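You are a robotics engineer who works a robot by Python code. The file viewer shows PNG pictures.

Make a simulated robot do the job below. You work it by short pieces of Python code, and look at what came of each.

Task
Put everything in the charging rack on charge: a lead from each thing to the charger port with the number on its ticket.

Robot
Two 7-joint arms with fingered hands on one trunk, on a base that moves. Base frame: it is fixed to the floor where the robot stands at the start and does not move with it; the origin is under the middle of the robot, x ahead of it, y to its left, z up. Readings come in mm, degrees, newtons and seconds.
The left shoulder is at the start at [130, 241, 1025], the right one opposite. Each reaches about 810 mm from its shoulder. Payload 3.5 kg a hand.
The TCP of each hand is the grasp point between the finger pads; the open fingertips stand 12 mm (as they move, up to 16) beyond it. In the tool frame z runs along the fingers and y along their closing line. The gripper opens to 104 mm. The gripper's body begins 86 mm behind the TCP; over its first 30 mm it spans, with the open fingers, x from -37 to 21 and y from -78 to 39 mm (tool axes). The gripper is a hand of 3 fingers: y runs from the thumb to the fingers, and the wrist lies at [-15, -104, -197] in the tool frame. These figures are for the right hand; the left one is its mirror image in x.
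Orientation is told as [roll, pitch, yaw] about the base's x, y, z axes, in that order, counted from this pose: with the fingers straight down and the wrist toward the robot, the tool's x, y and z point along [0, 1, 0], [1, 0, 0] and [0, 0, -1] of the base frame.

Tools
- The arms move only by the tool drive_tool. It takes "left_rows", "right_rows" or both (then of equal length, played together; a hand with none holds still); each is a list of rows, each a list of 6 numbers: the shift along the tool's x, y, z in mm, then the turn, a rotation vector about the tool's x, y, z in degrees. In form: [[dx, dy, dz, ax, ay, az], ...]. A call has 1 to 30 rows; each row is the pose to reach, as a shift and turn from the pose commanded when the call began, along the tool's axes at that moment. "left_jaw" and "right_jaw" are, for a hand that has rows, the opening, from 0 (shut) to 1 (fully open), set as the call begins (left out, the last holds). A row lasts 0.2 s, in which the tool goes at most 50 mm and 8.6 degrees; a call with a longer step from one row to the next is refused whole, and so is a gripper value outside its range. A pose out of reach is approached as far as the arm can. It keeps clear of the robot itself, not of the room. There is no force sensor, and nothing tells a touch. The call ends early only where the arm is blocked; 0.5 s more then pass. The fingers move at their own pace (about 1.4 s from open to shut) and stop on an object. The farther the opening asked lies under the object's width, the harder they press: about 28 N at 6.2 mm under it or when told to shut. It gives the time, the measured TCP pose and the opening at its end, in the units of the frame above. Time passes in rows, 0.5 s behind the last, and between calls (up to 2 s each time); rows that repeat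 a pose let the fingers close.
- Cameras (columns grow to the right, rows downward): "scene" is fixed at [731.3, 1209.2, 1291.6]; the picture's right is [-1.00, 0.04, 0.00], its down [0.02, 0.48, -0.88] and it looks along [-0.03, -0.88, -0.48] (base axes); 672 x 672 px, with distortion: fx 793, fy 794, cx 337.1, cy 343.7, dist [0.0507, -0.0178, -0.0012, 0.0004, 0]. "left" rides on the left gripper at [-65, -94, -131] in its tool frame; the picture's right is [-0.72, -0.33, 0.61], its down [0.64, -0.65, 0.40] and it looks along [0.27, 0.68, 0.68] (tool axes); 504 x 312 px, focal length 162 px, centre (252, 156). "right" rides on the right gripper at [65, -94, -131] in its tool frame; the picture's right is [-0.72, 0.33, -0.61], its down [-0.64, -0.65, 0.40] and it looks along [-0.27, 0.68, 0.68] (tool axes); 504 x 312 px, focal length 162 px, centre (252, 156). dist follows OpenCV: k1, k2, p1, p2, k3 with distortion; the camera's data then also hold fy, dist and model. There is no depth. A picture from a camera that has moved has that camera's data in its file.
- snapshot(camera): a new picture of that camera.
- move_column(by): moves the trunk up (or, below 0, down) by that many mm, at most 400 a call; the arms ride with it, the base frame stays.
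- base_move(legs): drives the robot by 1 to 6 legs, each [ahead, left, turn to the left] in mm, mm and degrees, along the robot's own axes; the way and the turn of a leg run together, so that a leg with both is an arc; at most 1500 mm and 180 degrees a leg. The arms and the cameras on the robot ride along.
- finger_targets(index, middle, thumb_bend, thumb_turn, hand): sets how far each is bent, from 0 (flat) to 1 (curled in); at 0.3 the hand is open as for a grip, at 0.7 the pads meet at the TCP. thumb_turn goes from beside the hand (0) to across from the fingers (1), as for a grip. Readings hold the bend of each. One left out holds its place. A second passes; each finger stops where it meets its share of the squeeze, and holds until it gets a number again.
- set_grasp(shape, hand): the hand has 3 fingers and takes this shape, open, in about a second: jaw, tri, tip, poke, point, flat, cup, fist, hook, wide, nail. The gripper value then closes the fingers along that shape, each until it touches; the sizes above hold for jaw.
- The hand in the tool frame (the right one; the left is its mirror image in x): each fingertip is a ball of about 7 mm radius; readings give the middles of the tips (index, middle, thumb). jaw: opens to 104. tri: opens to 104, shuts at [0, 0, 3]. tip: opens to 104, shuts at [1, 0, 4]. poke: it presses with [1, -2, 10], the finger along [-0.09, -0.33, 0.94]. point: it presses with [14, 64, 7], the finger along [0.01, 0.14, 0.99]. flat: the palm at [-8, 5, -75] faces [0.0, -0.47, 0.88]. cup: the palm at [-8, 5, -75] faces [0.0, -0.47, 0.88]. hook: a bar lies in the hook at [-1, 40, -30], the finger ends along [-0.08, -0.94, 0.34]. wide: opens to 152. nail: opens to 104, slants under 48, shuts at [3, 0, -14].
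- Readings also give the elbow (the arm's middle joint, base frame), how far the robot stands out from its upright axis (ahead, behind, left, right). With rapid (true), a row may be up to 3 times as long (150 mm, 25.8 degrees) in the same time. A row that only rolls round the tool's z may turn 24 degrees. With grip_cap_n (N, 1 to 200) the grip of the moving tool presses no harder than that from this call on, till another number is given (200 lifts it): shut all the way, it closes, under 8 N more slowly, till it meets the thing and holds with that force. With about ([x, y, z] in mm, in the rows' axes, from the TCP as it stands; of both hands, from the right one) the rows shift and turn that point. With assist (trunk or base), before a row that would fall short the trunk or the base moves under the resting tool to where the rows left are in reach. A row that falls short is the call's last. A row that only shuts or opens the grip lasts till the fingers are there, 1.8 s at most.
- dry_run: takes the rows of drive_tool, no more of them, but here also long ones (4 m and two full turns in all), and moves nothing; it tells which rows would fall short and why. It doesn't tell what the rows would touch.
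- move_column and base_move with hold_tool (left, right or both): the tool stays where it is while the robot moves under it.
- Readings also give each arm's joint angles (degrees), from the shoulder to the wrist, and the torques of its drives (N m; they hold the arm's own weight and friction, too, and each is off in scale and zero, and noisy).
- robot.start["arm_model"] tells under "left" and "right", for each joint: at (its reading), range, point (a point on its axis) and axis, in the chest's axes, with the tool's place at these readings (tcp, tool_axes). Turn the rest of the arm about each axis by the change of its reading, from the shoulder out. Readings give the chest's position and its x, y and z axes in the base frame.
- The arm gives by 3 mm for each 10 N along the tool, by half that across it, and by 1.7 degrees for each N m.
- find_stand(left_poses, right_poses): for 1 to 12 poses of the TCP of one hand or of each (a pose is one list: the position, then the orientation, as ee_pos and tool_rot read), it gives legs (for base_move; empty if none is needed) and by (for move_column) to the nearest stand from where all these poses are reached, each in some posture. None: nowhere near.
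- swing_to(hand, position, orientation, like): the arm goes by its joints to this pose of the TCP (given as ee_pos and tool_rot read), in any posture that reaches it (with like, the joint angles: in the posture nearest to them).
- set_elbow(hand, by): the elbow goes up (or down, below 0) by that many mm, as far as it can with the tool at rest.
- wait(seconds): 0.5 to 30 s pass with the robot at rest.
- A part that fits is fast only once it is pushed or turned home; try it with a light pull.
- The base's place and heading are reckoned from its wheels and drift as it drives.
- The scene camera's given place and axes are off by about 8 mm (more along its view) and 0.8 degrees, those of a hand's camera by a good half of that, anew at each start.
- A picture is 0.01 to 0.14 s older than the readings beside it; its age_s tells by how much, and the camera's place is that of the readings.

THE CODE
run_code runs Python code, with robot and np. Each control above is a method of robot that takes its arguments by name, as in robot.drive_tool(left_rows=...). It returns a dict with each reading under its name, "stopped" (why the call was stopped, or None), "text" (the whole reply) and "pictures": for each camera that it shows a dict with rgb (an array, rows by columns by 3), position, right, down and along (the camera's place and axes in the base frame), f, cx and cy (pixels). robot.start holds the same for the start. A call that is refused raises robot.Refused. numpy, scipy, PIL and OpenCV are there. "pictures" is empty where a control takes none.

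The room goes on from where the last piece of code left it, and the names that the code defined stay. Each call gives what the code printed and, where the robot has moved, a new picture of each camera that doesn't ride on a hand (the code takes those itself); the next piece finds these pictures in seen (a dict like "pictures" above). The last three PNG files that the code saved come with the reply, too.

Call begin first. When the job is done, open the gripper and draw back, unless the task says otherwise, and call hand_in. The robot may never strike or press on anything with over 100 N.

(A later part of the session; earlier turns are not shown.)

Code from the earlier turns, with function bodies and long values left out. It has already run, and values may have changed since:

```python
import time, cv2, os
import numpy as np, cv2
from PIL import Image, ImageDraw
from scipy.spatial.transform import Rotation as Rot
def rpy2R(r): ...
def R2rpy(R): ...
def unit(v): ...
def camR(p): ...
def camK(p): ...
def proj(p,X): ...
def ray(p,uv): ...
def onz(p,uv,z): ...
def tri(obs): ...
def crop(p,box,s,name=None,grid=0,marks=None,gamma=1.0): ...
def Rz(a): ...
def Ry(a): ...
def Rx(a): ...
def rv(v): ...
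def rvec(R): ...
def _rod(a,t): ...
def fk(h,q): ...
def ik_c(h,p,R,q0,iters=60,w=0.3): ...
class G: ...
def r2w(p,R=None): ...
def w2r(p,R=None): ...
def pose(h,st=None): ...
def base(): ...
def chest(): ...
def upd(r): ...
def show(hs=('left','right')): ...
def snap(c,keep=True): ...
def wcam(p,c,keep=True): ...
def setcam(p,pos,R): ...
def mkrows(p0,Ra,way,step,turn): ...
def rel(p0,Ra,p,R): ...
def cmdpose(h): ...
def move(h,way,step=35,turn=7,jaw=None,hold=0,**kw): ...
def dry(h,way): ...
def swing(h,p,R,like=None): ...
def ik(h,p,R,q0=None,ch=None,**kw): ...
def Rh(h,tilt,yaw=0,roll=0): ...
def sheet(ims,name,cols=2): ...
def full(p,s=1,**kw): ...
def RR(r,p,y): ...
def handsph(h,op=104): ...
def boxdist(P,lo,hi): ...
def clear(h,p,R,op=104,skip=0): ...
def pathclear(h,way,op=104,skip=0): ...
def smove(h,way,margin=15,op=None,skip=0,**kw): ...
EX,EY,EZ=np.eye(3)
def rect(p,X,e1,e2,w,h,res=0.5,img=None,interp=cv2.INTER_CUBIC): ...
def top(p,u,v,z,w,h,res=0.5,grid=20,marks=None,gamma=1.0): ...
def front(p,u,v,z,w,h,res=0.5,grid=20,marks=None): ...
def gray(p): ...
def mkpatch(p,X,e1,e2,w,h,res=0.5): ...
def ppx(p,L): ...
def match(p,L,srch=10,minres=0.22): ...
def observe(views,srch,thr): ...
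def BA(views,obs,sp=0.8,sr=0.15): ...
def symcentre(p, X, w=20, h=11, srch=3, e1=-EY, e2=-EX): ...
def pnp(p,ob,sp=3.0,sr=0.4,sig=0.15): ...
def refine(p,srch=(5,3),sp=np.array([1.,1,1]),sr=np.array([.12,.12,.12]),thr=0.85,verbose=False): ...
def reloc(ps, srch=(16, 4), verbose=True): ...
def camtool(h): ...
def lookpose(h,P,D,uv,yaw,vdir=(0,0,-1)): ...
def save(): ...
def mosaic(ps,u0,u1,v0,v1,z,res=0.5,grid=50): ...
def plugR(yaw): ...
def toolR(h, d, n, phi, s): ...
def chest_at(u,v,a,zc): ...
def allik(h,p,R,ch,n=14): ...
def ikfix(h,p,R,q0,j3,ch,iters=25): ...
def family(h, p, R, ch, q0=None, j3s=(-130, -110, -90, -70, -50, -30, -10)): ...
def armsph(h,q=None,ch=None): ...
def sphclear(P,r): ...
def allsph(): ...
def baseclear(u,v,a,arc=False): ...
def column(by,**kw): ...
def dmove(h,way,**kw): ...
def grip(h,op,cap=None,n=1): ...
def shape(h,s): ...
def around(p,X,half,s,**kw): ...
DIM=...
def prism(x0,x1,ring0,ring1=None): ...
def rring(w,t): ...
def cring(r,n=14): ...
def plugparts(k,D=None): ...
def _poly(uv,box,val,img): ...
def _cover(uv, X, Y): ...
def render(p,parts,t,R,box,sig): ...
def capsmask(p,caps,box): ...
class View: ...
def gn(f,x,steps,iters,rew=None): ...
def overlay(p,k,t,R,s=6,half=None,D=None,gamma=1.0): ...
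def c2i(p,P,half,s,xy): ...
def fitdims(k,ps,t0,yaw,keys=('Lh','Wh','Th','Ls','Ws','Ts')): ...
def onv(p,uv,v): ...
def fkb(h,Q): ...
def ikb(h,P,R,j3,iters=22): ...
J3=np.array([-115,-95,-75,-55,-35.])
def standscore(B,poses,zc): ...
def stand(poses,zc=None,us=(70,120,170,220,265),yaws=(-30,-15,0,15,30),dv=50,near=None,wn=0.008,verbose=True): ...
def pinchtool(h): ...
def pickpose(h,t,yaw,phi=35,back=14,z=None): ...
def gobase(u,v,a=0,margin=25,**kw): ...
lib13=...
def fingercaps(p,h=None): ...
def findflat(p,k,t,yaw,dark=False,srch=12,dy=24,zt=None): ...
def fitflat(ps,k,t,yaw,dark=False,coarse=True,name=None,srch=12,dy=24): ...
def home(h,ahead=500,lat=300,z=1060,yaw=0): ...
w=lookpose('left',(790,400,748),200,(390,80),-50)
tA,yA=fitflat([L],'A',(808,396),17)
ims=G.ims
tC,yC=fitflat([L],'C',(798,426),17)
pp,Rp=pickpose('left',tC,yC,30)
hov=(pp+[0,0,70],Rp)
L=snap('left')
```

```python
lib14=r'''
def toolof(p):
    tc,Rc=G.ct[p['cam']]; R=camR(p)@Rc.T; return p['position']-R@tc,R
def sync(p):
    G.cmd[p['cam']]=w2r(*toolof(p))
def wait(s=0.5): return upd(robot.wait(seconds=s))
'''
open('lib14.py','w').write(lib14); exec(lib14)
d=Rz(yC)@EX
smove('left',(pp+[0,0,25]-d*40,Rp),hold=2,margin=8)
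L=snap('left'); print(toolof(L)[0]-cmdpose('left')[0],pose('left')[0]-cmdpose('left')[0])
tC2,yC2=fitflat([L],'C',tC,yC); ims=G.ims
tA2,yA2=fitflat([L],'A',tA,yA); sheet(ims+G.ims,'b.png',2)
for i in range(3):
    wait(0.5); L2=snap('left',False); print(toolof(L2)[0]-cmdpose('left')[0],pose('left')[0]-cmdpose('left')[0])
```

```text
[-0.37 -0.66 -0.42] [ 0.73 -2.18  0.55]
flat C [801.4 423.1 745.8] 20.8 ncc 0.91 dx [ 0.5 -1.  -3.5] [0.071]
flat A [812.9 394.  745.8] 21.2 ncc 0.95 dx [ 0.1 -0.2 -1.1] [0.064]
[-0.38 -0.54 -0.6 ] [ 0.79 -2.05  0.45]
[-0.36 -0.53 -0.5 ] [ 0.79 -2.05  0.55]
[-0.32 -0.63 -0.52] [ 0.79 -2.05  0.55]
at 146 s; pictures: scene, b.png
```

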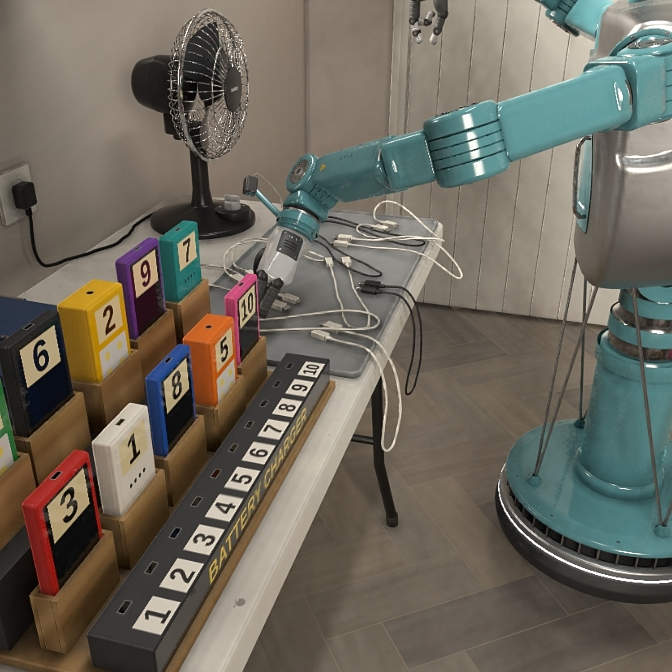

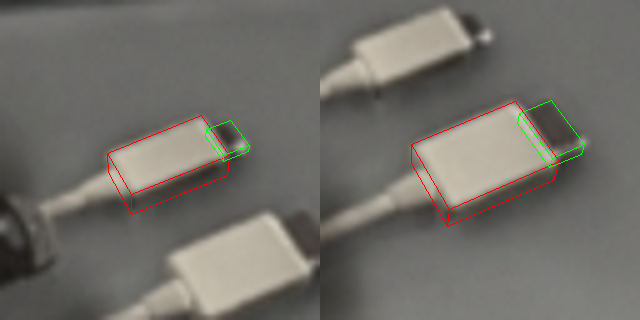

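```python
sync(L)
pp,Rp=pickpose('left',tC2,yC2,30)
move('left',[(pp+[0,0,22],Rp)],step=25,hold=1)
move('left',[(pp+[0,0,4],Rp)],step=9,hold=1)
L1=snap('left')
move('left',[(pp,Rp)],step=2,hold=2)
L2=snap('left'); print(toolof(L1)[0]-pp,toolof(L2)[0]-pp,G.st['left_fingertips'],G.st['left_joint torques'])
r=grip('left',0,cap=6,n=6); print(r['left_opening'],r['left_fingertips'])
L3=snap('left'); print(toolof(L3)[0]-pp)
sheet([overlay(p,'C',tC2,Rz(yC2),6,36) for p in (L1,L2,L3)],'a.png',3)
```

```text
[ 1.08 -2.35  6.77] [-1.31 -0.46  7.08] [[0.7, 16.4, 4.1], [9.4, -4.3, -47.2], [-0.7, -18.4, 3.3]] [6.8, 2.09, 2.12, 0.05, 0.66, -0.09, -0.3]
11.1 [[-1.3, 10.6, 2.4], [9.3, -3.0, -53.0], [-1.2, -13.0, 3.5]]
[0.01 0.4  4.76]
at 150 s; pictures: scene, a.png
```

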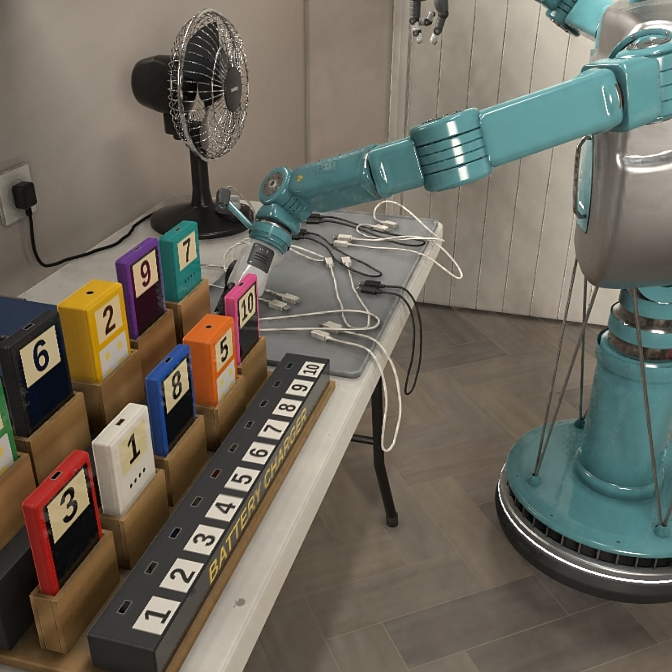

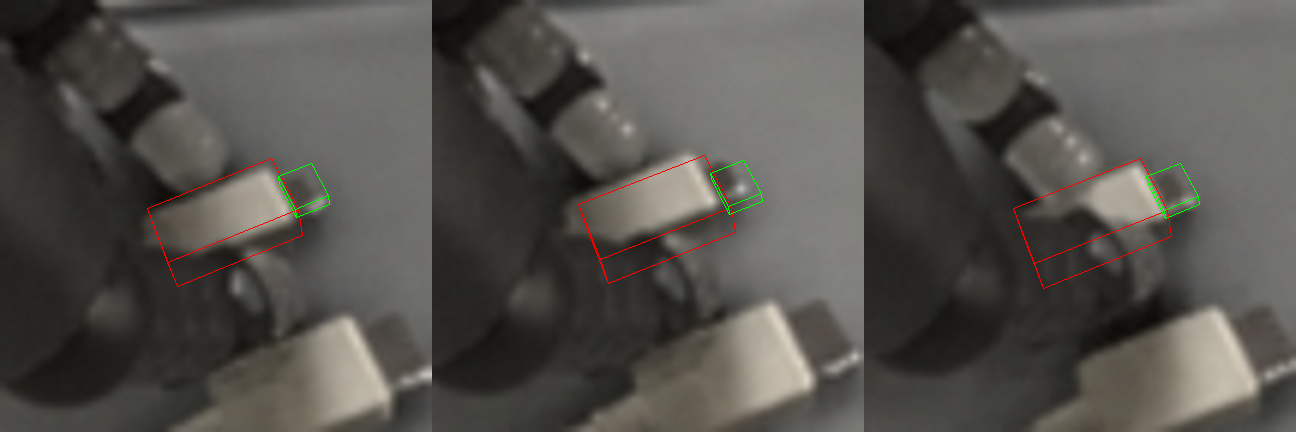

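```python
for p in (L,L1,L2,L3): print(p['st']['left_joint torques'],p['st']['left_joint angles'],toolof(p)[0],p['poses']['left'][0],rvec(Rp.T@toolof(p)[1]))
def drawtips(im,p,x0,y0,s,h):
    t,R=toolof(p) if p['cam']==h else p['poses'][h]; d=ImageDraw.Draw(im)
    for tip in p['st'][h+'_fingertips']:
        P=t+R@tip; e=unit(P-p['position']); e1=unit(np.cross(e,p['down'])); e2=np.cross(e,e1); an=np.arange(25)*np.pi/12
        u=(proj(p,P+7*(np.cos(an)[:,None]*e1+np.sin(an)[:,None]*e2))-[x0,y0]+0.5)*s; d.line([tuple(a) for a in u],fill=(0,255,255))
ims=[]
for p in (L,L1,L3):
    im=crop(p,(215,140,295,220),5.5,gamma=0.7); drawtips(im,p,215,140,5.5,'left'); ims.append(im)
sheet(ims,'a.png',3)
```

```text
[10.24, 1.6, 4.53, -0.49, -0.48, -0.2, 0.05] [92.3, 48.1, -102.3, 79.7, 43.3, -88.7, 163.2] [746.52 404.99 774.73] [747.62 403.47 775.7 ] [-0.13 -0.27 -0.36]
[10.37, 2.01, 3.77, -0.65, -0.32, -0.02, -0.04] [89.4, 39.9, -100.3, 60.9, 43.6, -80.9, 155.6] [787.62 415.07 756.92] [788.76 415.63 755.6 ] [0.12 0.13 0.01]
[6.8, 2.09, 2.12, 0.05, 0.66, -0.09, -0.3] [89.1, 40.2, -100.1, 61.3, 43.2, -80.7, 156.0] [785.23 416.96 757.23] [788.51 415.45 755.6 ] [ 0.14 -0.26 -0.14]
[7.24, 1.86, 2.37, -0.52, 0.41, -0.12, -0.26] [89.1, 40.1, -100.1, 61.2, 43.3, -80.7, 156.1] [786.54 417.82 754.9 ] [789.27 415.69 755.7 ] [ 0.22 -0.1  -0.12]
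at 150 s; pictures: a.png
```

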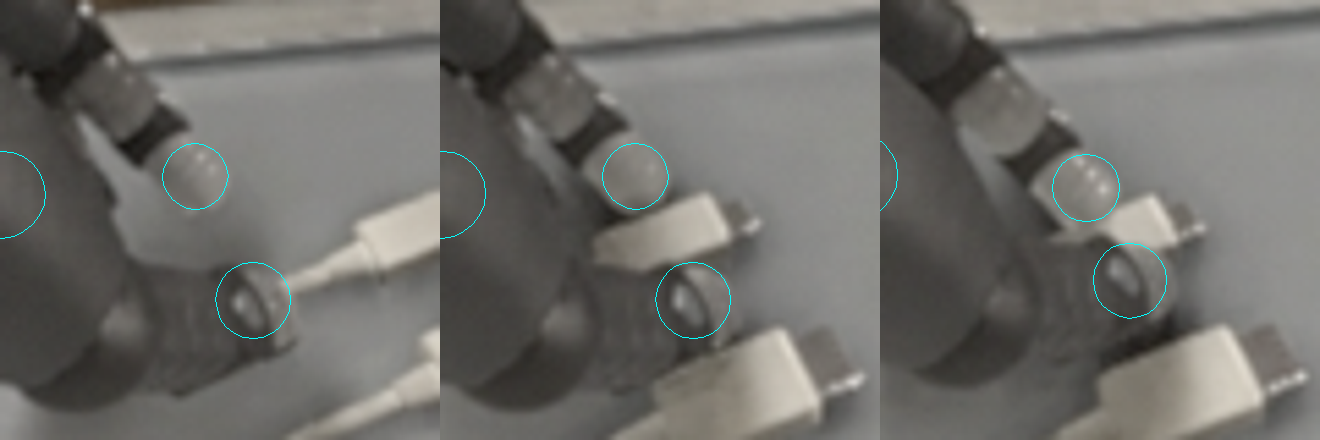

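```python
move('left',[(pp+[0,0,7],Rp)],step=3,hold=1); La=snap('left')
move('left',[(pp+[0,0,30],Rp)],step=6,hold=1); Lb=snap('left'); print(G.st['left_opening'],G.st['left_fingertips'],G.st['left_joint torques'])
ims=[]
for p in (La,Lb):
    im=crop(p,(215,140,295,220),5.5,gamma=0.7); ims.append(im)
sheet(ims,'a.png',3)
```

```text
10.6 [[-1.2, 12.0, 4.0], [7.7, -2.7, -53.5], [-1.2, -12.7, 3.2]] [11.57, 1.62, 4.16, -0.61, -0.44, -0.22, -0.01]
at 153 s; pictures: scene, a.png
```

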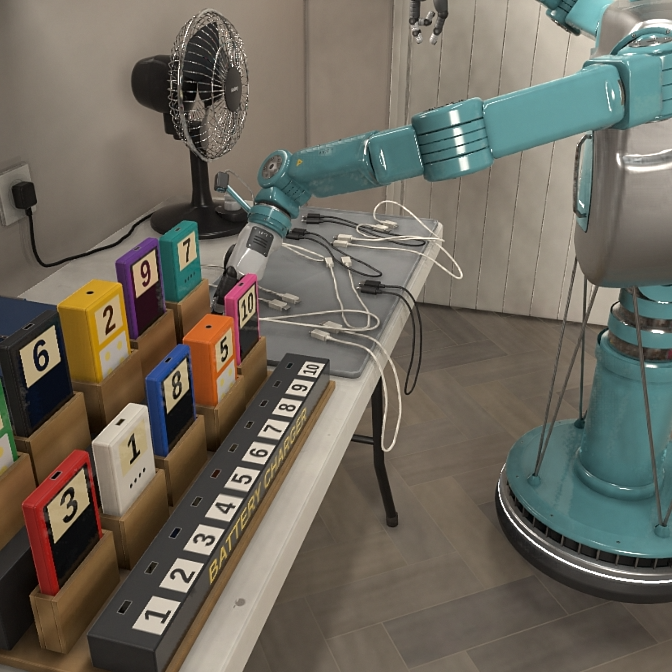

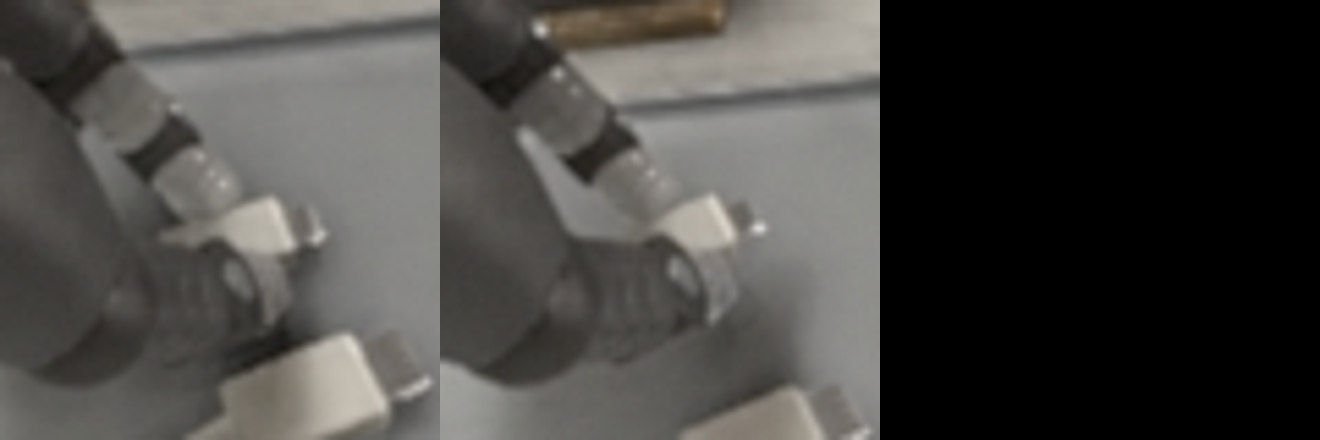

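```python
lib15=r'''
def selfclear(h,p,R,op=30):
    o='left' if h=='right' else 'right'; P,r=handsph(h,op); P=P@R.T+p
    po,Ro=pose(o); Q,s=handsph(o,max(20,G.st[o+'_opening'])); Q=Q@Ro.T+po; A,a=armsph(o); Q=np.vstack([Q,A]); s=np.r_[s,a]
    return float((np.linalg.norm(P[:,None]-Q[None],axis=2)-r[:,None]-s[None]).min())
def findlook(h,P,vdirs,Ds=(130,160,200),uvs=None,margin=25,n=3,sm=30):
    uvs=uvs or [(420,70),(400,150),(340,70),(420,240)]; C=[]
    for vd in vdirs:
        for D in Ds:
            for uv in uvs:
                u=uv if h=='left' else (503-uv[0],uv[1])
                for yaw in range(-180,180,15):
                    p,R=lookpose(h,P,D,u,yaw,vd)
                    if clear(h,p,R,30)[0]<margin or selfclear(h,p,R)<sm: continue
                    C.append((p,R,D,u,yaw,vd))
    if not C: return []
    c,Cc=chest(); Pp=np.array([Cc.T@(x[0]-c) for x in C]); Rr=np.array([Cc.T@x[1] for x in C])
    Q,m,pts=ikb(h,np.repeat(Pp,5,0),np.repeat(Rr,5,0),np.tile(J3,len(C))); m=np.sort(np.minimum(m.reshape(-1,5),25),1)[:,-3:].mean(1)
    R0_=pose(h)[1]
    sc=[m[i]-0.15*x[2]-0.03*np.linalg.norm(rvec(R0_.T@x[1]))+4*np.hypot((x[3][0]-252)/162,(x[3][1]-156)/162)-(100 if m[i]<8 else 0) for i,x in enumerate(C)]
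    return [(C[i][0],C[i][1],dict(D=C[i][2],uv=C[i][3],yaw=C[i][4],vd=np.round(C[i][5],2).tolist(),m=round(m[i]))) for i in np.argsort(sc)[::-1][:n]]
'''
open('lib15.py','w').write(lib15); exec(lib15)
R1=toolR('left',Rz(-15)@EX,EZ,30,1); p1=np.array([730,340,850.])
print(dmove('left',[(pp+[-10,-10,80],Rp),(p1,R1)],step=20,turn=5)); 
print(gobase(135,80,0,hold_tool='left')); show()
for x in findlook('right',pose('left')[0],[unit((0,1,0)),unit((-0.5,1,0)),unit((-1,0.5,0)),unit((-0.5,1,-0.3))],n=5): print(x[0].round(0),R2rpy(x[1]).round(0),x[2])
```

```text
True
True
left [733.1 340.4 849.6] rpy [-30.1   0.   75.1] open 10.5 q [100, 43, -101, 111, 40, -96, 156]
right [ 653.5 -287.3 1051.1] rpy [ -0.1  -0.2 -10.2] open 12.6 q [104, 72, -58, 113, 74, -95, 46]
base [131.5  86.2   0.5] chest [ 217.   84. 1095.] t 159.0
[612. 305. 839.] [ -96.   45. -180.] {'D': 160, 'uv': (83, 240), 'yaw': -135, 'vd': [0.0, 1.0, 0.0], 'm': 15}
[612. 265. 839.] [ -96.   45. -180.] {'D': 200, 'uv': (83, 240), 'yaw': -135, 'vd': [0.0, 1.0, 0.0], 'm': 20}
[613. 267. 857.] [-134.   54.  150.] {'D': 200, 'uv': (103, 150), 'yaw': -135, 'vd': [0.0, 1.0, 0.0], 'm': 21}
[612. 335. 839.] [ -96.   45. -180.] {'D': 130, 'uv': (83, 240), 'yaw': -135, 'vd': [0.0, 1.0, 0.0], 'm': 9}
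[613. 307. 857.] [-134.   54.  150.] {'D': 160, 'uv': (103, 150), 'yaw': -135, 'vd': [0.0, 1.0, 0.0], 'm': 14}
at 159 s; pictures: scene
```

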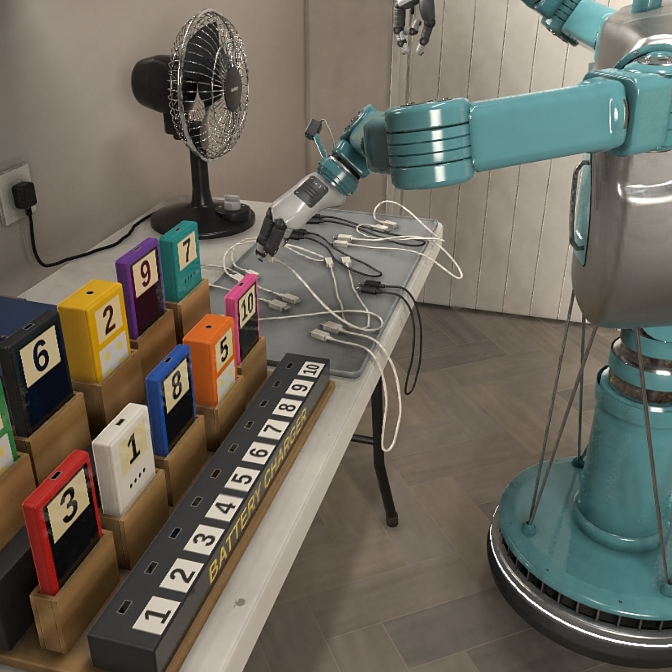

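```python
R1=toolR('left',Rz(-80)@EX,EZ,30,1); p1=np.array([700,300,900.])
print(dmove('left',[(p1,R1)],step=20,turn=6)); show()
P=pose('left')[0]
for vds in ([unit((0,1,0)),unit((0,1,-0.2))],[unit((-0.7,0.7,0)),unit((-1,0.3,0))],[unit((0.7,0.7,0)),unit((1,0.4,0))]):
    for x in findlook('right',P,vds,Ds=(100,130,160),n=2): print(x[0].round(0),R2rpy(x[1]).round(0),x[2])
S=snap('scene'); L=snap('left'); sheet([around(S,P,50,5),crop(L,(205,130,305,230),5)],'a.png',2)
```

```text
True
left [697.6 300.4 899.9] rpy [-29.9   0.2  10. ] open 10.5 q [111, 65, -104, 118, 60, -43, 86]
right [ 653.5 -286.7 1051.6] rpy [ -0.1  -0.2 -10.2] open 12.6 q [104, 72, -58, 113, 74, -95, 46]
base [131.5  86.3   0.5] chest [ 217.   85. 1095.] t 162.1
[588. 317. 846.] [-159.   82.  129.] {'D': 100, 'uv': (103, 150), 'yaw': -105, 'vd': [0.0, 0.98, -0.2], 'm': 22}
[579. 323. 876.] [-123.   70.  161.] {'D': 100, 'uv': (103, 150), 'yaw': -120, 'vd': [0.0, 0.98, -0.2], 'm': 21}
[734. 372. 805.] [84. 11. 45.] {'D': 100, 'uv': (83, 240), 'yaw': 30, 'vd': [-0.71, 0.71, 0.0], 'm': -99}
[643. 203. 844.] [ -95.   67. -107.] {'D': 100, 'uv': (83, 240), 'yaw': -45, 'vd': [-0.96, 0.29, 0.0], 'm': -99}
[793. 207. 852.] [ 27. -42.  -8.] {'D': 100, 'uv': (83, 70), 'yaw': 15, 'vd': [0.71, 0.71, 0.0], 'm': 22}
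[781. 218. 819.] [ 37. -29. -14.] {'D': 100, 'uv': (83, 70), 'yaw': 0, 'vd': [0.71, 0.71, 0.0], 'm': 22}
at 162 s; pictures: scene, a.png
```

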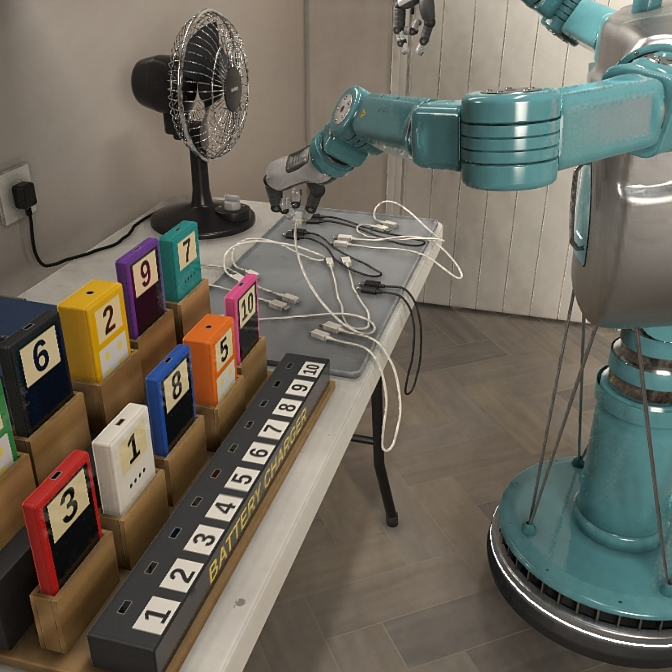

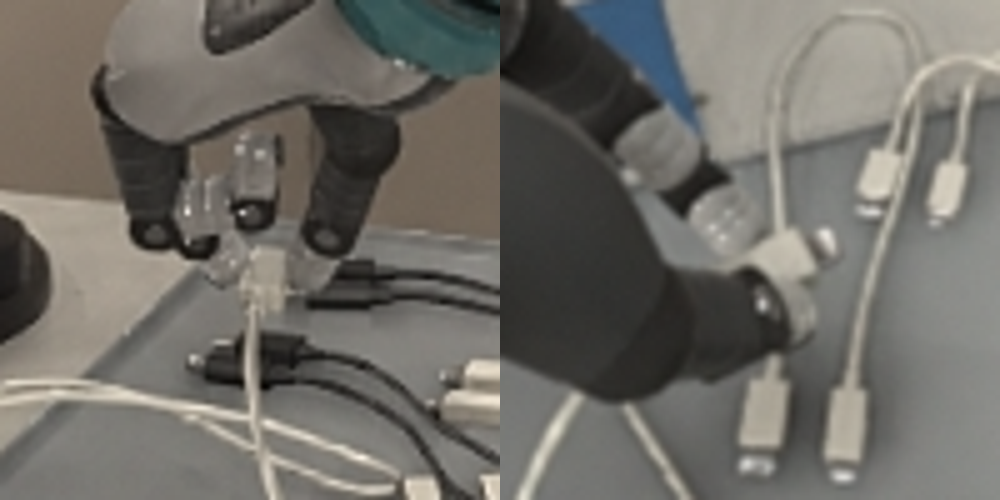

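```python
P=pose('left')[0]+[0,0,-3]
c=findlook('right',P,[unit((0.5,1,0))],Ds=(110,),uvs=[(420,70),(400,150)],n=4,margin=40)
for x in c: print(x[0].round(0),R2rpy(x[1]).round(0),x[2],clear('right',x[0],x[1]),selfclear('right',x[0],x[1]))
x=c[0]
ok=dmove('right',[(x[0]+[-40,-150,60],x[1]),(x[0],x[1])],hold=2); show()
Rr=snap('right'); sheet([around(Rr,P,(90,70),5,gamma=0.8)],'a.png',1)
```

```text
[807. 236. 832.] [ 33. -35.   7.] {'D': 110, 'uv': (83, 70), 'yaw': 15, 'vd': [0.45, 0.89, 0.0], 'm': 24} (45, 'table', 1) 68.46279594466844
[818. 231. 867.] [ 21. -47.  15.] {'D': 110, 'uv': (83, 70), 'yaw': 30, 'vd': [0.45, 0.89, 0.0], 'm': 24} (71, 'table', 1) 68.49833830305234
[821. 229. 904.] [  2. -57.  29.] {'D': 110, 'uv': (83, 70), 'yaw': 45, 'vd': [0.45, 0.89, 0.0], 'm': 25} (102, 'table', 1) 68.52851091443918
[815. 232. 940.] [-26. -63.  54.] {'D': 110, 'uv': (83, 70), 'yaw': 60, 'vd': [0.45, 0.89, 0.0], 'm': 25} (122, 'fan', 1) 68.55126325038226
left [698.5 299.5 900.5] rpy [-29.9   0.2   9.9] open 10.5 q [111, 65, -104, 118, 60, -43, 86]
right [804.1 236.1 834.1] rpy [ 32.3 -35.3   6.6] open 12.6 q [64, 0, -65, 68, -14, -30, 87]
base [131.5  86.3   0.5] chest [ 216.   84. 1096.] t 166.3
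at 167 s; pictures: scene, a.png
```

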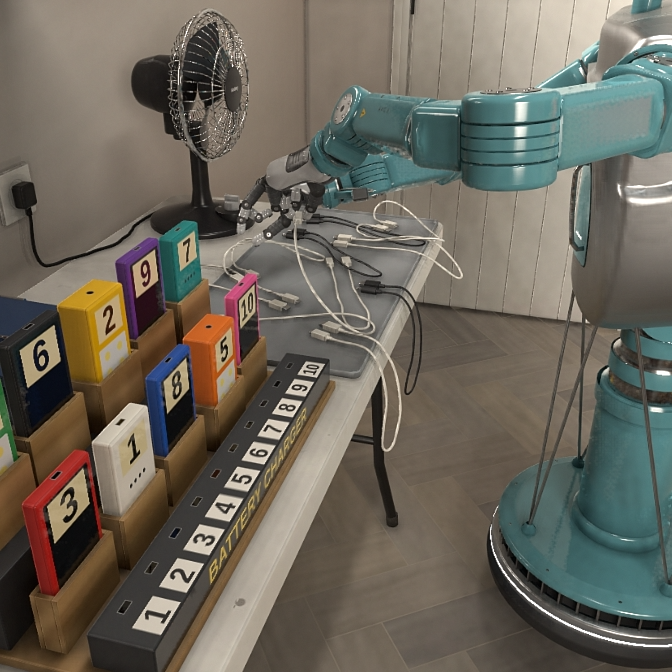

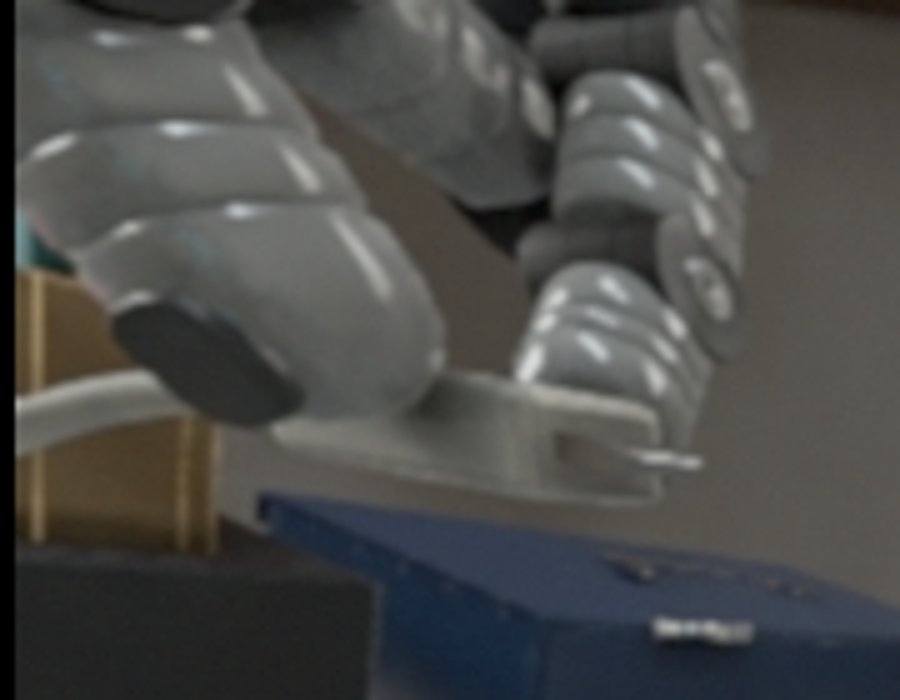

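```python
lib16=r'''
def virt(p,P,w=60,h=50,res=0.125,up=EZ,gamma=1.0,model=None,tips=None,tick=True):
    P=np.array(P,float); d=unit(P-p['position']); e1=unit(np.cross(d,up)); e2=np.cross(d,e1)
    o,m=rect(p,P,e1,e2,w,h,res)
    if gamma!=1: o=(255*(o/255.)**gamma).astype(np.uint8)
    im=Image.fromarray(o); dr=ImageDraw.Draw(im); ny,nx=m.shape; D=np.linalg.norm(P-p['position'])
    def pr(X):
        X=np.atleast_2d(X)-p['position']; s=D/(X@d); return np.c_[nx//2+(X@e1)*s/res,ny//2+(X@e2)*s/res]
    if tick:
        for a in range(-int(w/2)//5*5,int(w/2)+1,5): dr.line([nx//2+a/res,0,nx//2+a/res,9 if a==0 else 4],fill=(255,255,0))
        for a in range(-int(h/2)//5*5,int(h/2)+1,5): dr.line([0,ny//2+a/res,9 if a==0 else 4,ny//2+a/res],fill=(255,255,0))
    if model is not None:
        k,t,R=model; cc=R.T@(p['position']-t)
        for j,(F,rnd) in enumerate(plugparts(k)[1:]):
            polys=[pr(f@R.T+t) for f,n in(F[-2:] if rnd else F) if n@(cc-f[0])>0]
            if rnd:
                u=pr(np.vstack([f for f,n in F[-2:]])@R.T+t); polys.append(u[cv2.convexHull(u.astype(np.float32),returnPoints=False).ravel()])
            for u in polys: dr.line([tuple(a) for a in np.vstack([u,u[:1]])],fill=[(255,0,0),(0,255,0)][j])
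    if tips is not None:
        for X,r in tips:
            u=pr(X)[0]; rr=r*D/((X-p['position'])@d)/res; dr.ellipse([u[0]-rr,u[1]-rr,u[0]+rr,u[1]+rr],outline=(0,255,255))
    im.info['frame']=(P,e1,e2,res,nx,ny)
    return im
def tipsof(p,h):
    t,R=toolof(p) if p['cam']==h else p['poses'][h]; T=p['st'][h+'_fingertips']; return [(t+R@T[0],7),(t+R@T[2],7)]
'''
open('lib16.py','w').write(lib16); exec(lib16)
Ra=Rr
c=findlook('right',P,[unit((-0.15,1,0))],Ds=(110,),uvs=[(420,70),(400,150)],n=6,margin=35)
for x in c: print(x[0].round(0),R2rpy(x[1]).round(0),x[2],clear('right',x[0],x[1]),selfclear('right',x[0],x[1]))
sheet([virt(Ra,P,gamma=0.7),virt(Ra,P,gamma=0.7,tips=tipsof(Ra,'left'))],'a.png',2)
```

```text
[577. 299. 885.] [-143.   61.  151.] {'D': 110, 'uv': (103, 150), 'yaw': -120, 'vd': [-0.15, 0.99, 0.0], 'm': 17} (58, 'table', 6) 52.728123008455526
[578. 299. 916.] [-129.   48.  162.] {'D': 110, 'uv': (103, 150), 'yaw': -135, 'vd': [-0.15, 0.99, 0.0], 'm': 17} (93, 'table', 6) 43.41482795790333
[558. 271. 893.] [-176.   57.  134.] {'D': 110, 'uv': (83, 70), 'yaw': -120, 'vd': [-0.15, 0.99, 0.0], 'm': 13} (57, 'table', 6) 77.12896531249464
[562. 271. 929.] [-159.   47.  148.] {'D': 110, 'uv': (83, 70), 'yaw': -135, 'vd': [-0.15, 0.99, 0.0], 'm': 12} (87, 'table', 11) 70.86556356961987
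[575. 273. 964.] [-147.   35.  156.] {'D': 110, 'uv': (83, 70), 'yaw': -150, 'vd': [-0.15, 0.99, 0.0], 'm': 10} (98, 'table', 11) 42.672854515118416
[ 765.  302. 1022.] [-98. -44. 150.] {'D': 110, 'uv': (83, 70), 'yaw': 120, 'vd': [-0.15, 0.99, 0.0], 'm': 1} (110, 'fan', 11) 42.92457649039304
at 167 s; pictures: a.png
```

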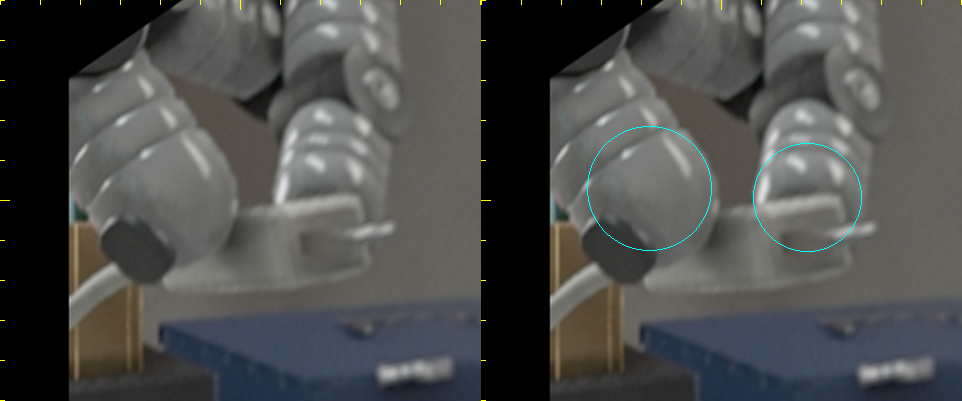

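```python
ims=[]
for cap in [12,20,200]:
    r=grip('left',0,cap=cap,n=5); print(cap,r['left_opening'],r['left_fingertips'])
    Rr=snap('right'); ims.append(virt(Rr,P,56,44,gamma=0.7))
sheet(ims,'a.png',3)
```

```text
12 0.0 [[-0.5, 6.1, 4.0], [9.0, -3.2, -46.3], [0.2, -5.8, 3.8]]
20 0.0 [[-2.2, 3.5, 4.4], [8.7, -3.4, -57.6], [1.9, -4.2, 2.0]]
200 0.0 [[-2.2, 3.5, 4.4], [7.9, -1.4, -59.5], [4.6, -0.7, 1.5]]
at 171 s; pictures: scene, a.png
```

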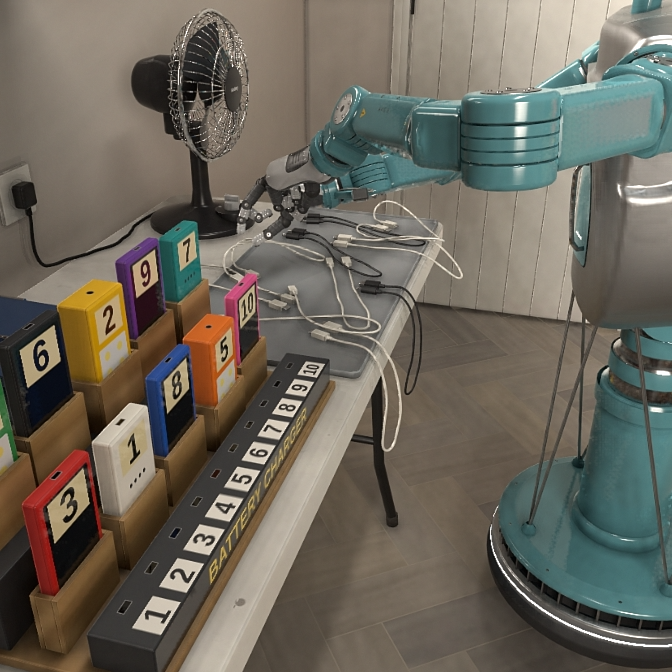

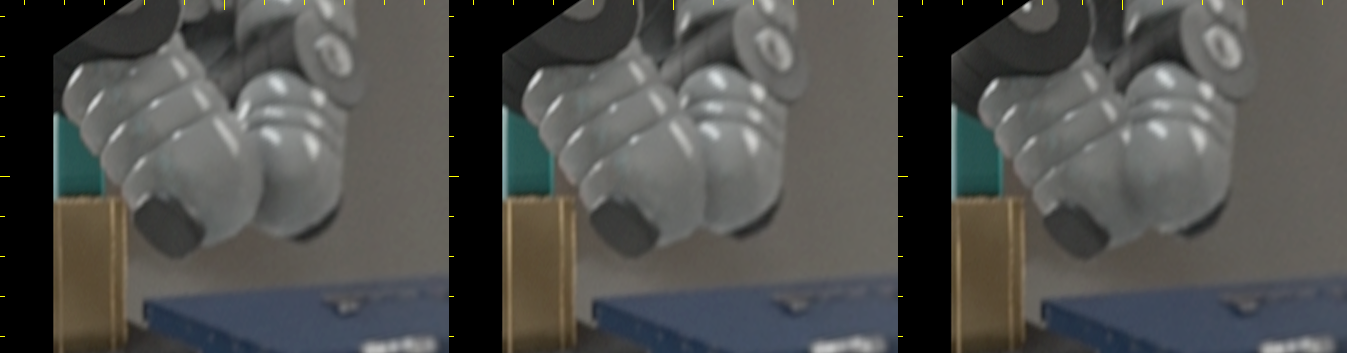

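```python
grip('left',30)
R1=toolR('left',Rz(-117)@EX,EZ,0,1); p1=np.array([715,330,905.])
print(selfclear('left',p1,R1),dmove('left',[(p1,R1)],step=20,turn=6,hold=1))
ims=[]
for sh,op in [('tip',20),('jaw',14),('nail',30),('nail',20),('nail',13),('nail',6)]:
    if G.st['left_shape']!=sh: shape('left',sh)
    r=grip('left',op,n=4); print(sh,op,r['left_opening'],r['left_fingertips'],r['left_bend'])
    Rr=snap('right'); ims.append(virt(Rr,p1+[0,0,15],100,70,0.2,gamma=0.7,tips=tipsof(Rr,'left')))
sheet(ims,'a.png',3)
```

```text
84.77258331076173 True
tip 20 20.4 [[-0.6, 16.8, 3.9], [10.0, -4.0, -46.9], [-0.5, -18.5, 2.9]] [0.62, 0.93, 0.62, 1.0]
jaw 14 11.8 [[-5.8, 14.2, 4.3], [10.7, 13.8, 3.6], [0.2, -14.1, 2.9]] [0.65, 0.65, 0.66, 1.0]
nail 30 29.2 [[-1.5, 21.8, -14.1], [8.8, -4.0, -47.9], [-2.0, -22.8, -14.8]] [0.71, 0.93, 0.5, 1.0]
nail 20 20.7 [[-2.2, 16.5, -14.0], [8.8, -4.0, -47.9], [-2.2, -18.0, -15.4]] [0.72, 0.93, 0.5, 1.0]
nail 13 13.1 [[-3.3, 14.7, -13.8], [8.8, -4.0, -47.9], [-1.5, -13.3, -15.3]] [0.73, 0.93, 0.5, 1.0]
nail 6 5.1 [[-4.3, 10.3, -13.2], [9.2, -3.9, -48.1], [-1.8, -11.1, -15.0]] [0.74, 0.93, 0.5, 1.0]
at 187 s; pictures: scene, a.png
```

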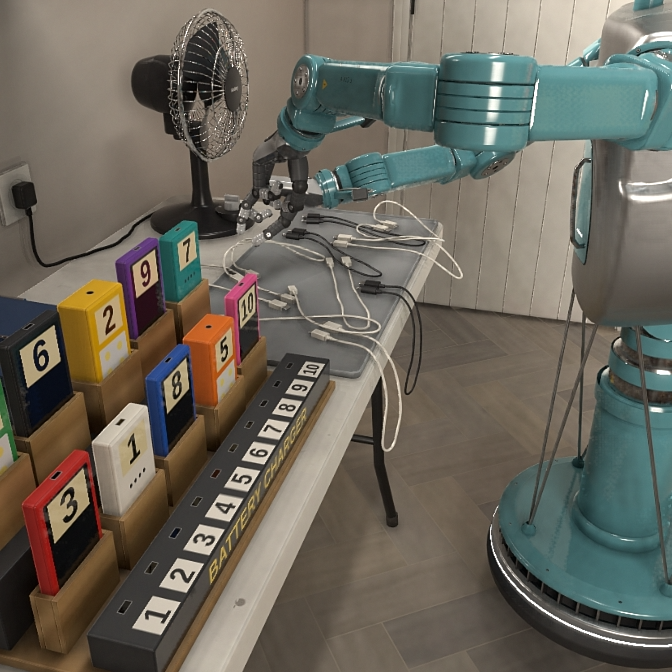

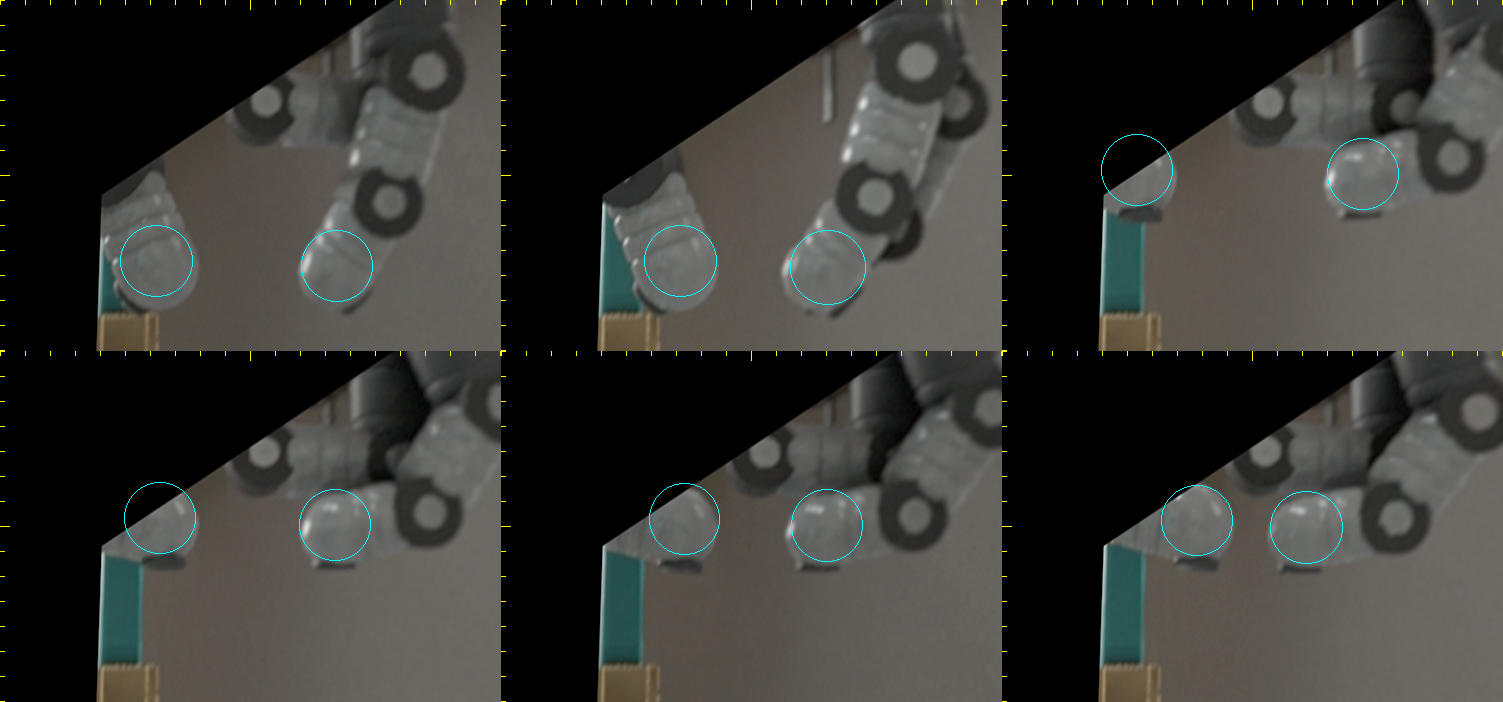

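```python
pr,Rr_=pose('right')
dmove('right',[(pr+[-40,-130,70],Rr_),((660,-60,980),RR(10,-10,0))])
w=lookpose('left',(700,340,748),260,(370,100),-45); print(clear('left',*w,20)); dmove('left',w,hold=2)
L=snap('left'); refine(L,verbose=True,sp=np.array([4.,4,1]),sr=np.array([.12,.12,.4]))
mosaic([L],530,870,180,500,750,0.4).save('a.png')
```

```text
(96, 'cash', 1)
at 192 s; pictures: scene, a.png
```

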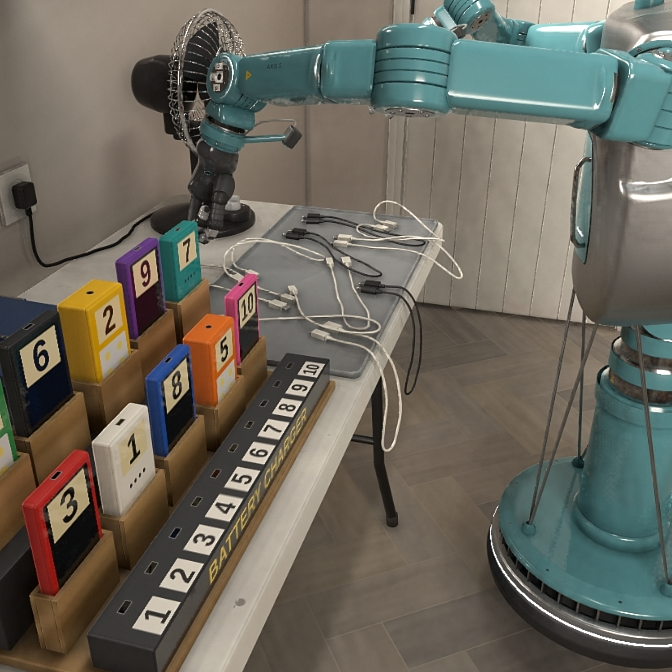

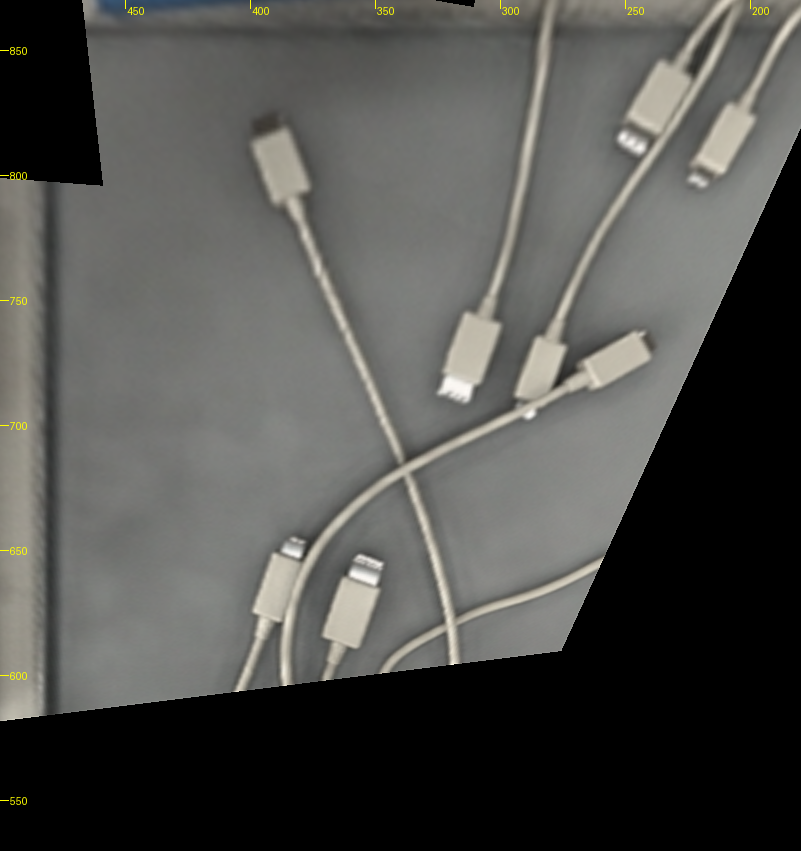

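```python
DIM['A']['Th']=8.2; DIM['C']['Th']=8.2
G.zmat=742.3
PIN={'tip':np.array([0.5,-0.5,4.3]),'nail':np.array([2.5,-0.3,-14.3]),'jaw':np.array([-1.5,0,4.3]),'tri':np.array([-0.5,0,4.3])}
def pin(h,sh): return PIN[sh]*[1 if h=='right' else -1,1,1]
def pickpose(h,t,yaw,phi=0,back=14,z=None,sh='nail',s=1):
    d=Rz(yaw)@EX; R=toolR(h,d,EZ,phi,s); c=np.array(t,float)-back*d; c[2]=G.zmat+8.4 if z is None else z
    return c-R@pin(h,sh),R
tC,yC=fitflat([L],'C',(733,242),-66)
grip('left',23,n=2)
pp,Rp=pickpose('left',tC,yC); d=Rz(yC)@EX
print(dmove('left',[(pp+[0,0,110]-d*40,Rp),(pp+[0,0,35]-d*40,Rp)],hold=2,margin=5))
L=snap('left'); tC,yC=fitflat([L],'C',tC,yC); show()
ims=G.ims+[virt(L,tC-d*12,60,60,0.19,up=d)]; sheet(ims,'a.png',2)
for x in findlook('right',tC-d*12,[unit(-d+[0,0,-0.3]),unit(-d+[0,0,-0.45])],Ds=(130,160,190),n=3,margin=22): print(x[0].round(0),R2rpy(x[1]).round(0),x[2],clear('right',x[0],x[1]))
```

```text
flat C [732.5 242.5 746.2] -60.4 ncc 0.87 dx [-0.3  0.1 -0.4] [0.083]
True
flat C [730.6 244.1 746.2] -67.6 ncc 0.86 dx [-0.7  0.5 -4.2] [0.094]
left [703.3 290.4 772. ] rpy [ 0.2  0.3 29.7] open 21.7 q [106, 34, -118, 104, 48, -75, 113]
right [660.1 -61.  980.3] rpy [  9.9 -10.    0.1] open 12.6 q [88, 48, -60, 130, 50, -90, 75]
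base [131.5  86.3   0.5] chest [ 214.   85. 1098.] t 196.0
[633. 188. 804.] [ -70.   16. -143.] {'D': 160, 'uv': (83, 240), 'yaw': -135, 'vd': [-0.45, 0.79, -0.41], 'm': -99} (31, 'fan', 11)
[653. 178. 832.] [ -91.   32. -156.] {'D': 190, 'uv': (103, 150), 'yaw': -135, 'vd': [-0.45, 0.79, -0.41], 'm': -99} (29, 'fan', 11)
at 196 s; pictures: scene, a.png
```

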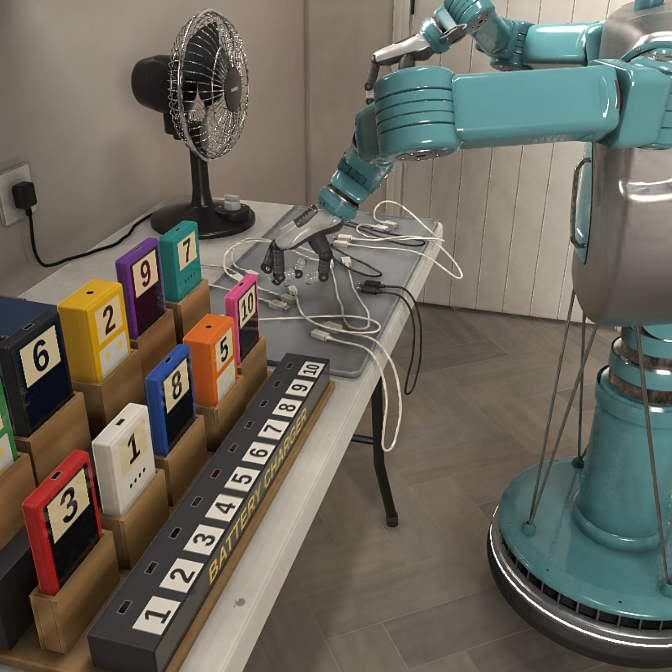

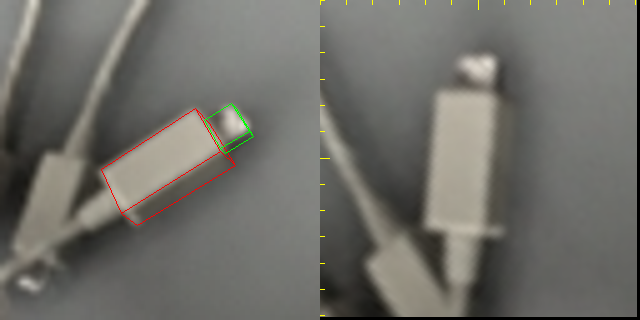

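```python
lib17=r'''
def fit6(ps,k,t,R,sp=(3,3,3),sr=(8,8,8),Ts=None,nuis=None,shadow=False,blur=(1.0,0),xmin=None,pad=3.0,hand=None,iters=7,verbose=True,mask=True):
    t=np.array(t,float); parts=plugparts(k); n=len(ps); Ts=Ts or [None]*n; nuis=nuis or [0]*n
    ni=[i for i in range(n) if nuis[i]>0]; x=np.zeros(6+2*len(ni)); W_=0.25
    def pv(x,i):
        tt,RR_=t+R@x[:3],R@rv(x[3:6])
        if Ts[i] is not None: tt,RR_=Ts[i][0]+Ts[i][1]@tt,Ts[i][1]@RR_
        if i in ni:
            j=6+2*ni.index(i); d=unit(tt-ps[i]['position']); e1=unit(np.cross(d,ps[i]['down'])); tt=tt+e1*x[j]+np.cross(d,e1)*x[j+1]
        return tt,RR_
    sd=np.r_[sp,sr,np.repeat([nuis[i] for i in ni],2)]; st=np.r_[[.15]*3,[.8,.6,.6],[.15]*(2*len(ni))]
    for ex in blur:
        Vs=[View(p,k,*pv(x,i),pad=pad+ex,caps=fingercaps(p,hand) if mask else None,xmin=xmin) for i,p in enumerate(ps)]; cache={}
        def f(x,rew=False):
            out=[]
            for i,V in enumerate(Vs):
                if not V.ok: continue
                a,b=pv(x,i); key=(i,a.tobytes(),b.tobytes())
                if rew: V.res(parts,a,b,ex,shadow,True); [cache.pop(kk) for kk in list(cache) if kk[0]==i]
                if key not in cache: cache[key]=V.res(parts,a,b,ex,shadow)
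                out.append(cache[key])
            return np.concatenate(out+[W_*x/sd])
        x,H=gn(f,x,st,iters,lambda x:f(x,True))
    cov=np.linalg.inv(H)*np.outer(st,st)*W_**2
    G.fit=dict(x=x,cov=cov,pv=[pv(x,i) for i in range(n)],rms=[round(V.rms,3) if V.ok else None for V in Vs],Vs=Vs)
    if verbose: print('fit',k,'dx',x.round(1),'sd',np.sqrt(np.diag(cov))[:6].round(2),G.fit['rms'])
    return t+R@x[:3],R@rv(x[3:6])
def fitims(ps,k,w=44,res=0.16,gamma=0.8,both=False):
    o=[]
    for p,(t,R) in zip(ps,G.fit['pv']):
        if both: o.append(virt(p,t-R[:,0]*8,w,w,res,up=-R[:,0],gamma=gamma))
        o.append(virt(p,t-R[:,0]*8,w,w,res,up=-R[:,0],gamma=gamma,model=(k,t,R)))
    return o
'''
open('lib17.py','w').write(lib17); exec(lib17)
ps=G.pics[-2:]; t0=time.time()
t6,R6=fit6(ps,'C',tC,Rz(-64),sp=(3,3,1),nuis=[2,0],shadow=True); print(t6,Rot.from_matrix(R6).as_euler('xyz',degrees=True),time.time()-t0)
sheet(fitims(ps,'C'),'a.png',2)
```

```text
fit C dx [0.  0.  0.2 0.9 9.2 2.8 1.5 0.7] sd [0.33 0.56 0.78 1.95 1.28 0.55] [0.085, 0.112]
[730.66 244.08 746.44] [  1.13   9.18 -61.15] 1.9509377479553223
at 196 s; pictures: a.png
```

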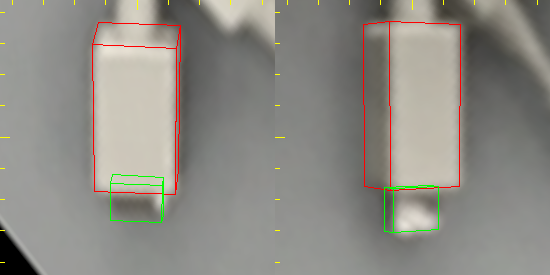

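```python
sync(ps[1])
pp,Rp=pickpose('left',t6,-61.2,back=13)
move('left',[(pp+[0,0,25],Rp)],step=25); move('left',[(pp+[0,0,4],Rp)],step=8,hold=1)
def rep(h,ref): print(h,'dpos',(pose(h)[0]-ref).round(1),'tq',G.st[h+'_joint torques'],'op',G.st[h+'_opening'],G.st[h+'_fingertips'][0],G.st[h+'_fingertips'][2])
rep('left',pp); La=snap('left')
for dz in [2,0,-2]:
    move('left',[(pp+[0,0,dz],Rp)],step=2,hold=1); rep('left',pp)
Lb=snap('left')
grip('left',0,cap=5,n=7); rep('left',pp); Lc=snap('left')
move('left',[(pp+[0,0,24],Rp)],step=6,hold=1); rep('left',pp); Ld=snap('left')
sheet([crop(p,(205,125,285,205),4.2,gamma=0.7) for p in (La,Lb,Lc,Ld)],'a.png',4)
```

```text
left dpos [ 1.8 -1.6  2.9] tq [10.93, 0.4, 4.69, -0.34, -0.41, -0.06, 0.1] op 21.7 [-1.9, 18.2, -12.5] [-1.9, -18.9, -15.4]
left dpos [-0.1 -0.8  1. ] tq [11.07, 0.98, 4.48, -0.01, -0.24, -0.14, -0.01] op 23.6 [-1.7, 18.7, -14.0] [-1.9, -18.9, -15.4]
left dpos [0.6 0.4 0.8] tq [9.05, 0.46, 3.75, 0.05, -0.03, 0.19, 0.05] op 23.4 [-1.7, 18.7, -14.0] [-1.6, -19.7, -14.8]
left dpos [1.9 0.3 0. ] tq [8.26, 0.65, 3.31, 0.4, 0.05, 0.23, 0.04] op 22.5 [-1.8, 18.5, -13.0] [-2.1, -18.5, -15.3]
left dpos [2.8 0.3 0.6] tq [8.15, 0.02, 3.45, 1.06, 0.4, 0.37, -0.06] op 10.0 [-3.9, 10.6, -14.4] [-3.8, -12.5, -15.4]
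left dpos [-0.9 -0.  23.4] tq [11.17, 0.73, 4.85, -0.45, -0.35, -0.11, 0.02] op 8.7 [-3.9, 10.6, -14.4] [-3.8, -12.5, -15.4]
at 203 s; pictures: scene, a.png
```

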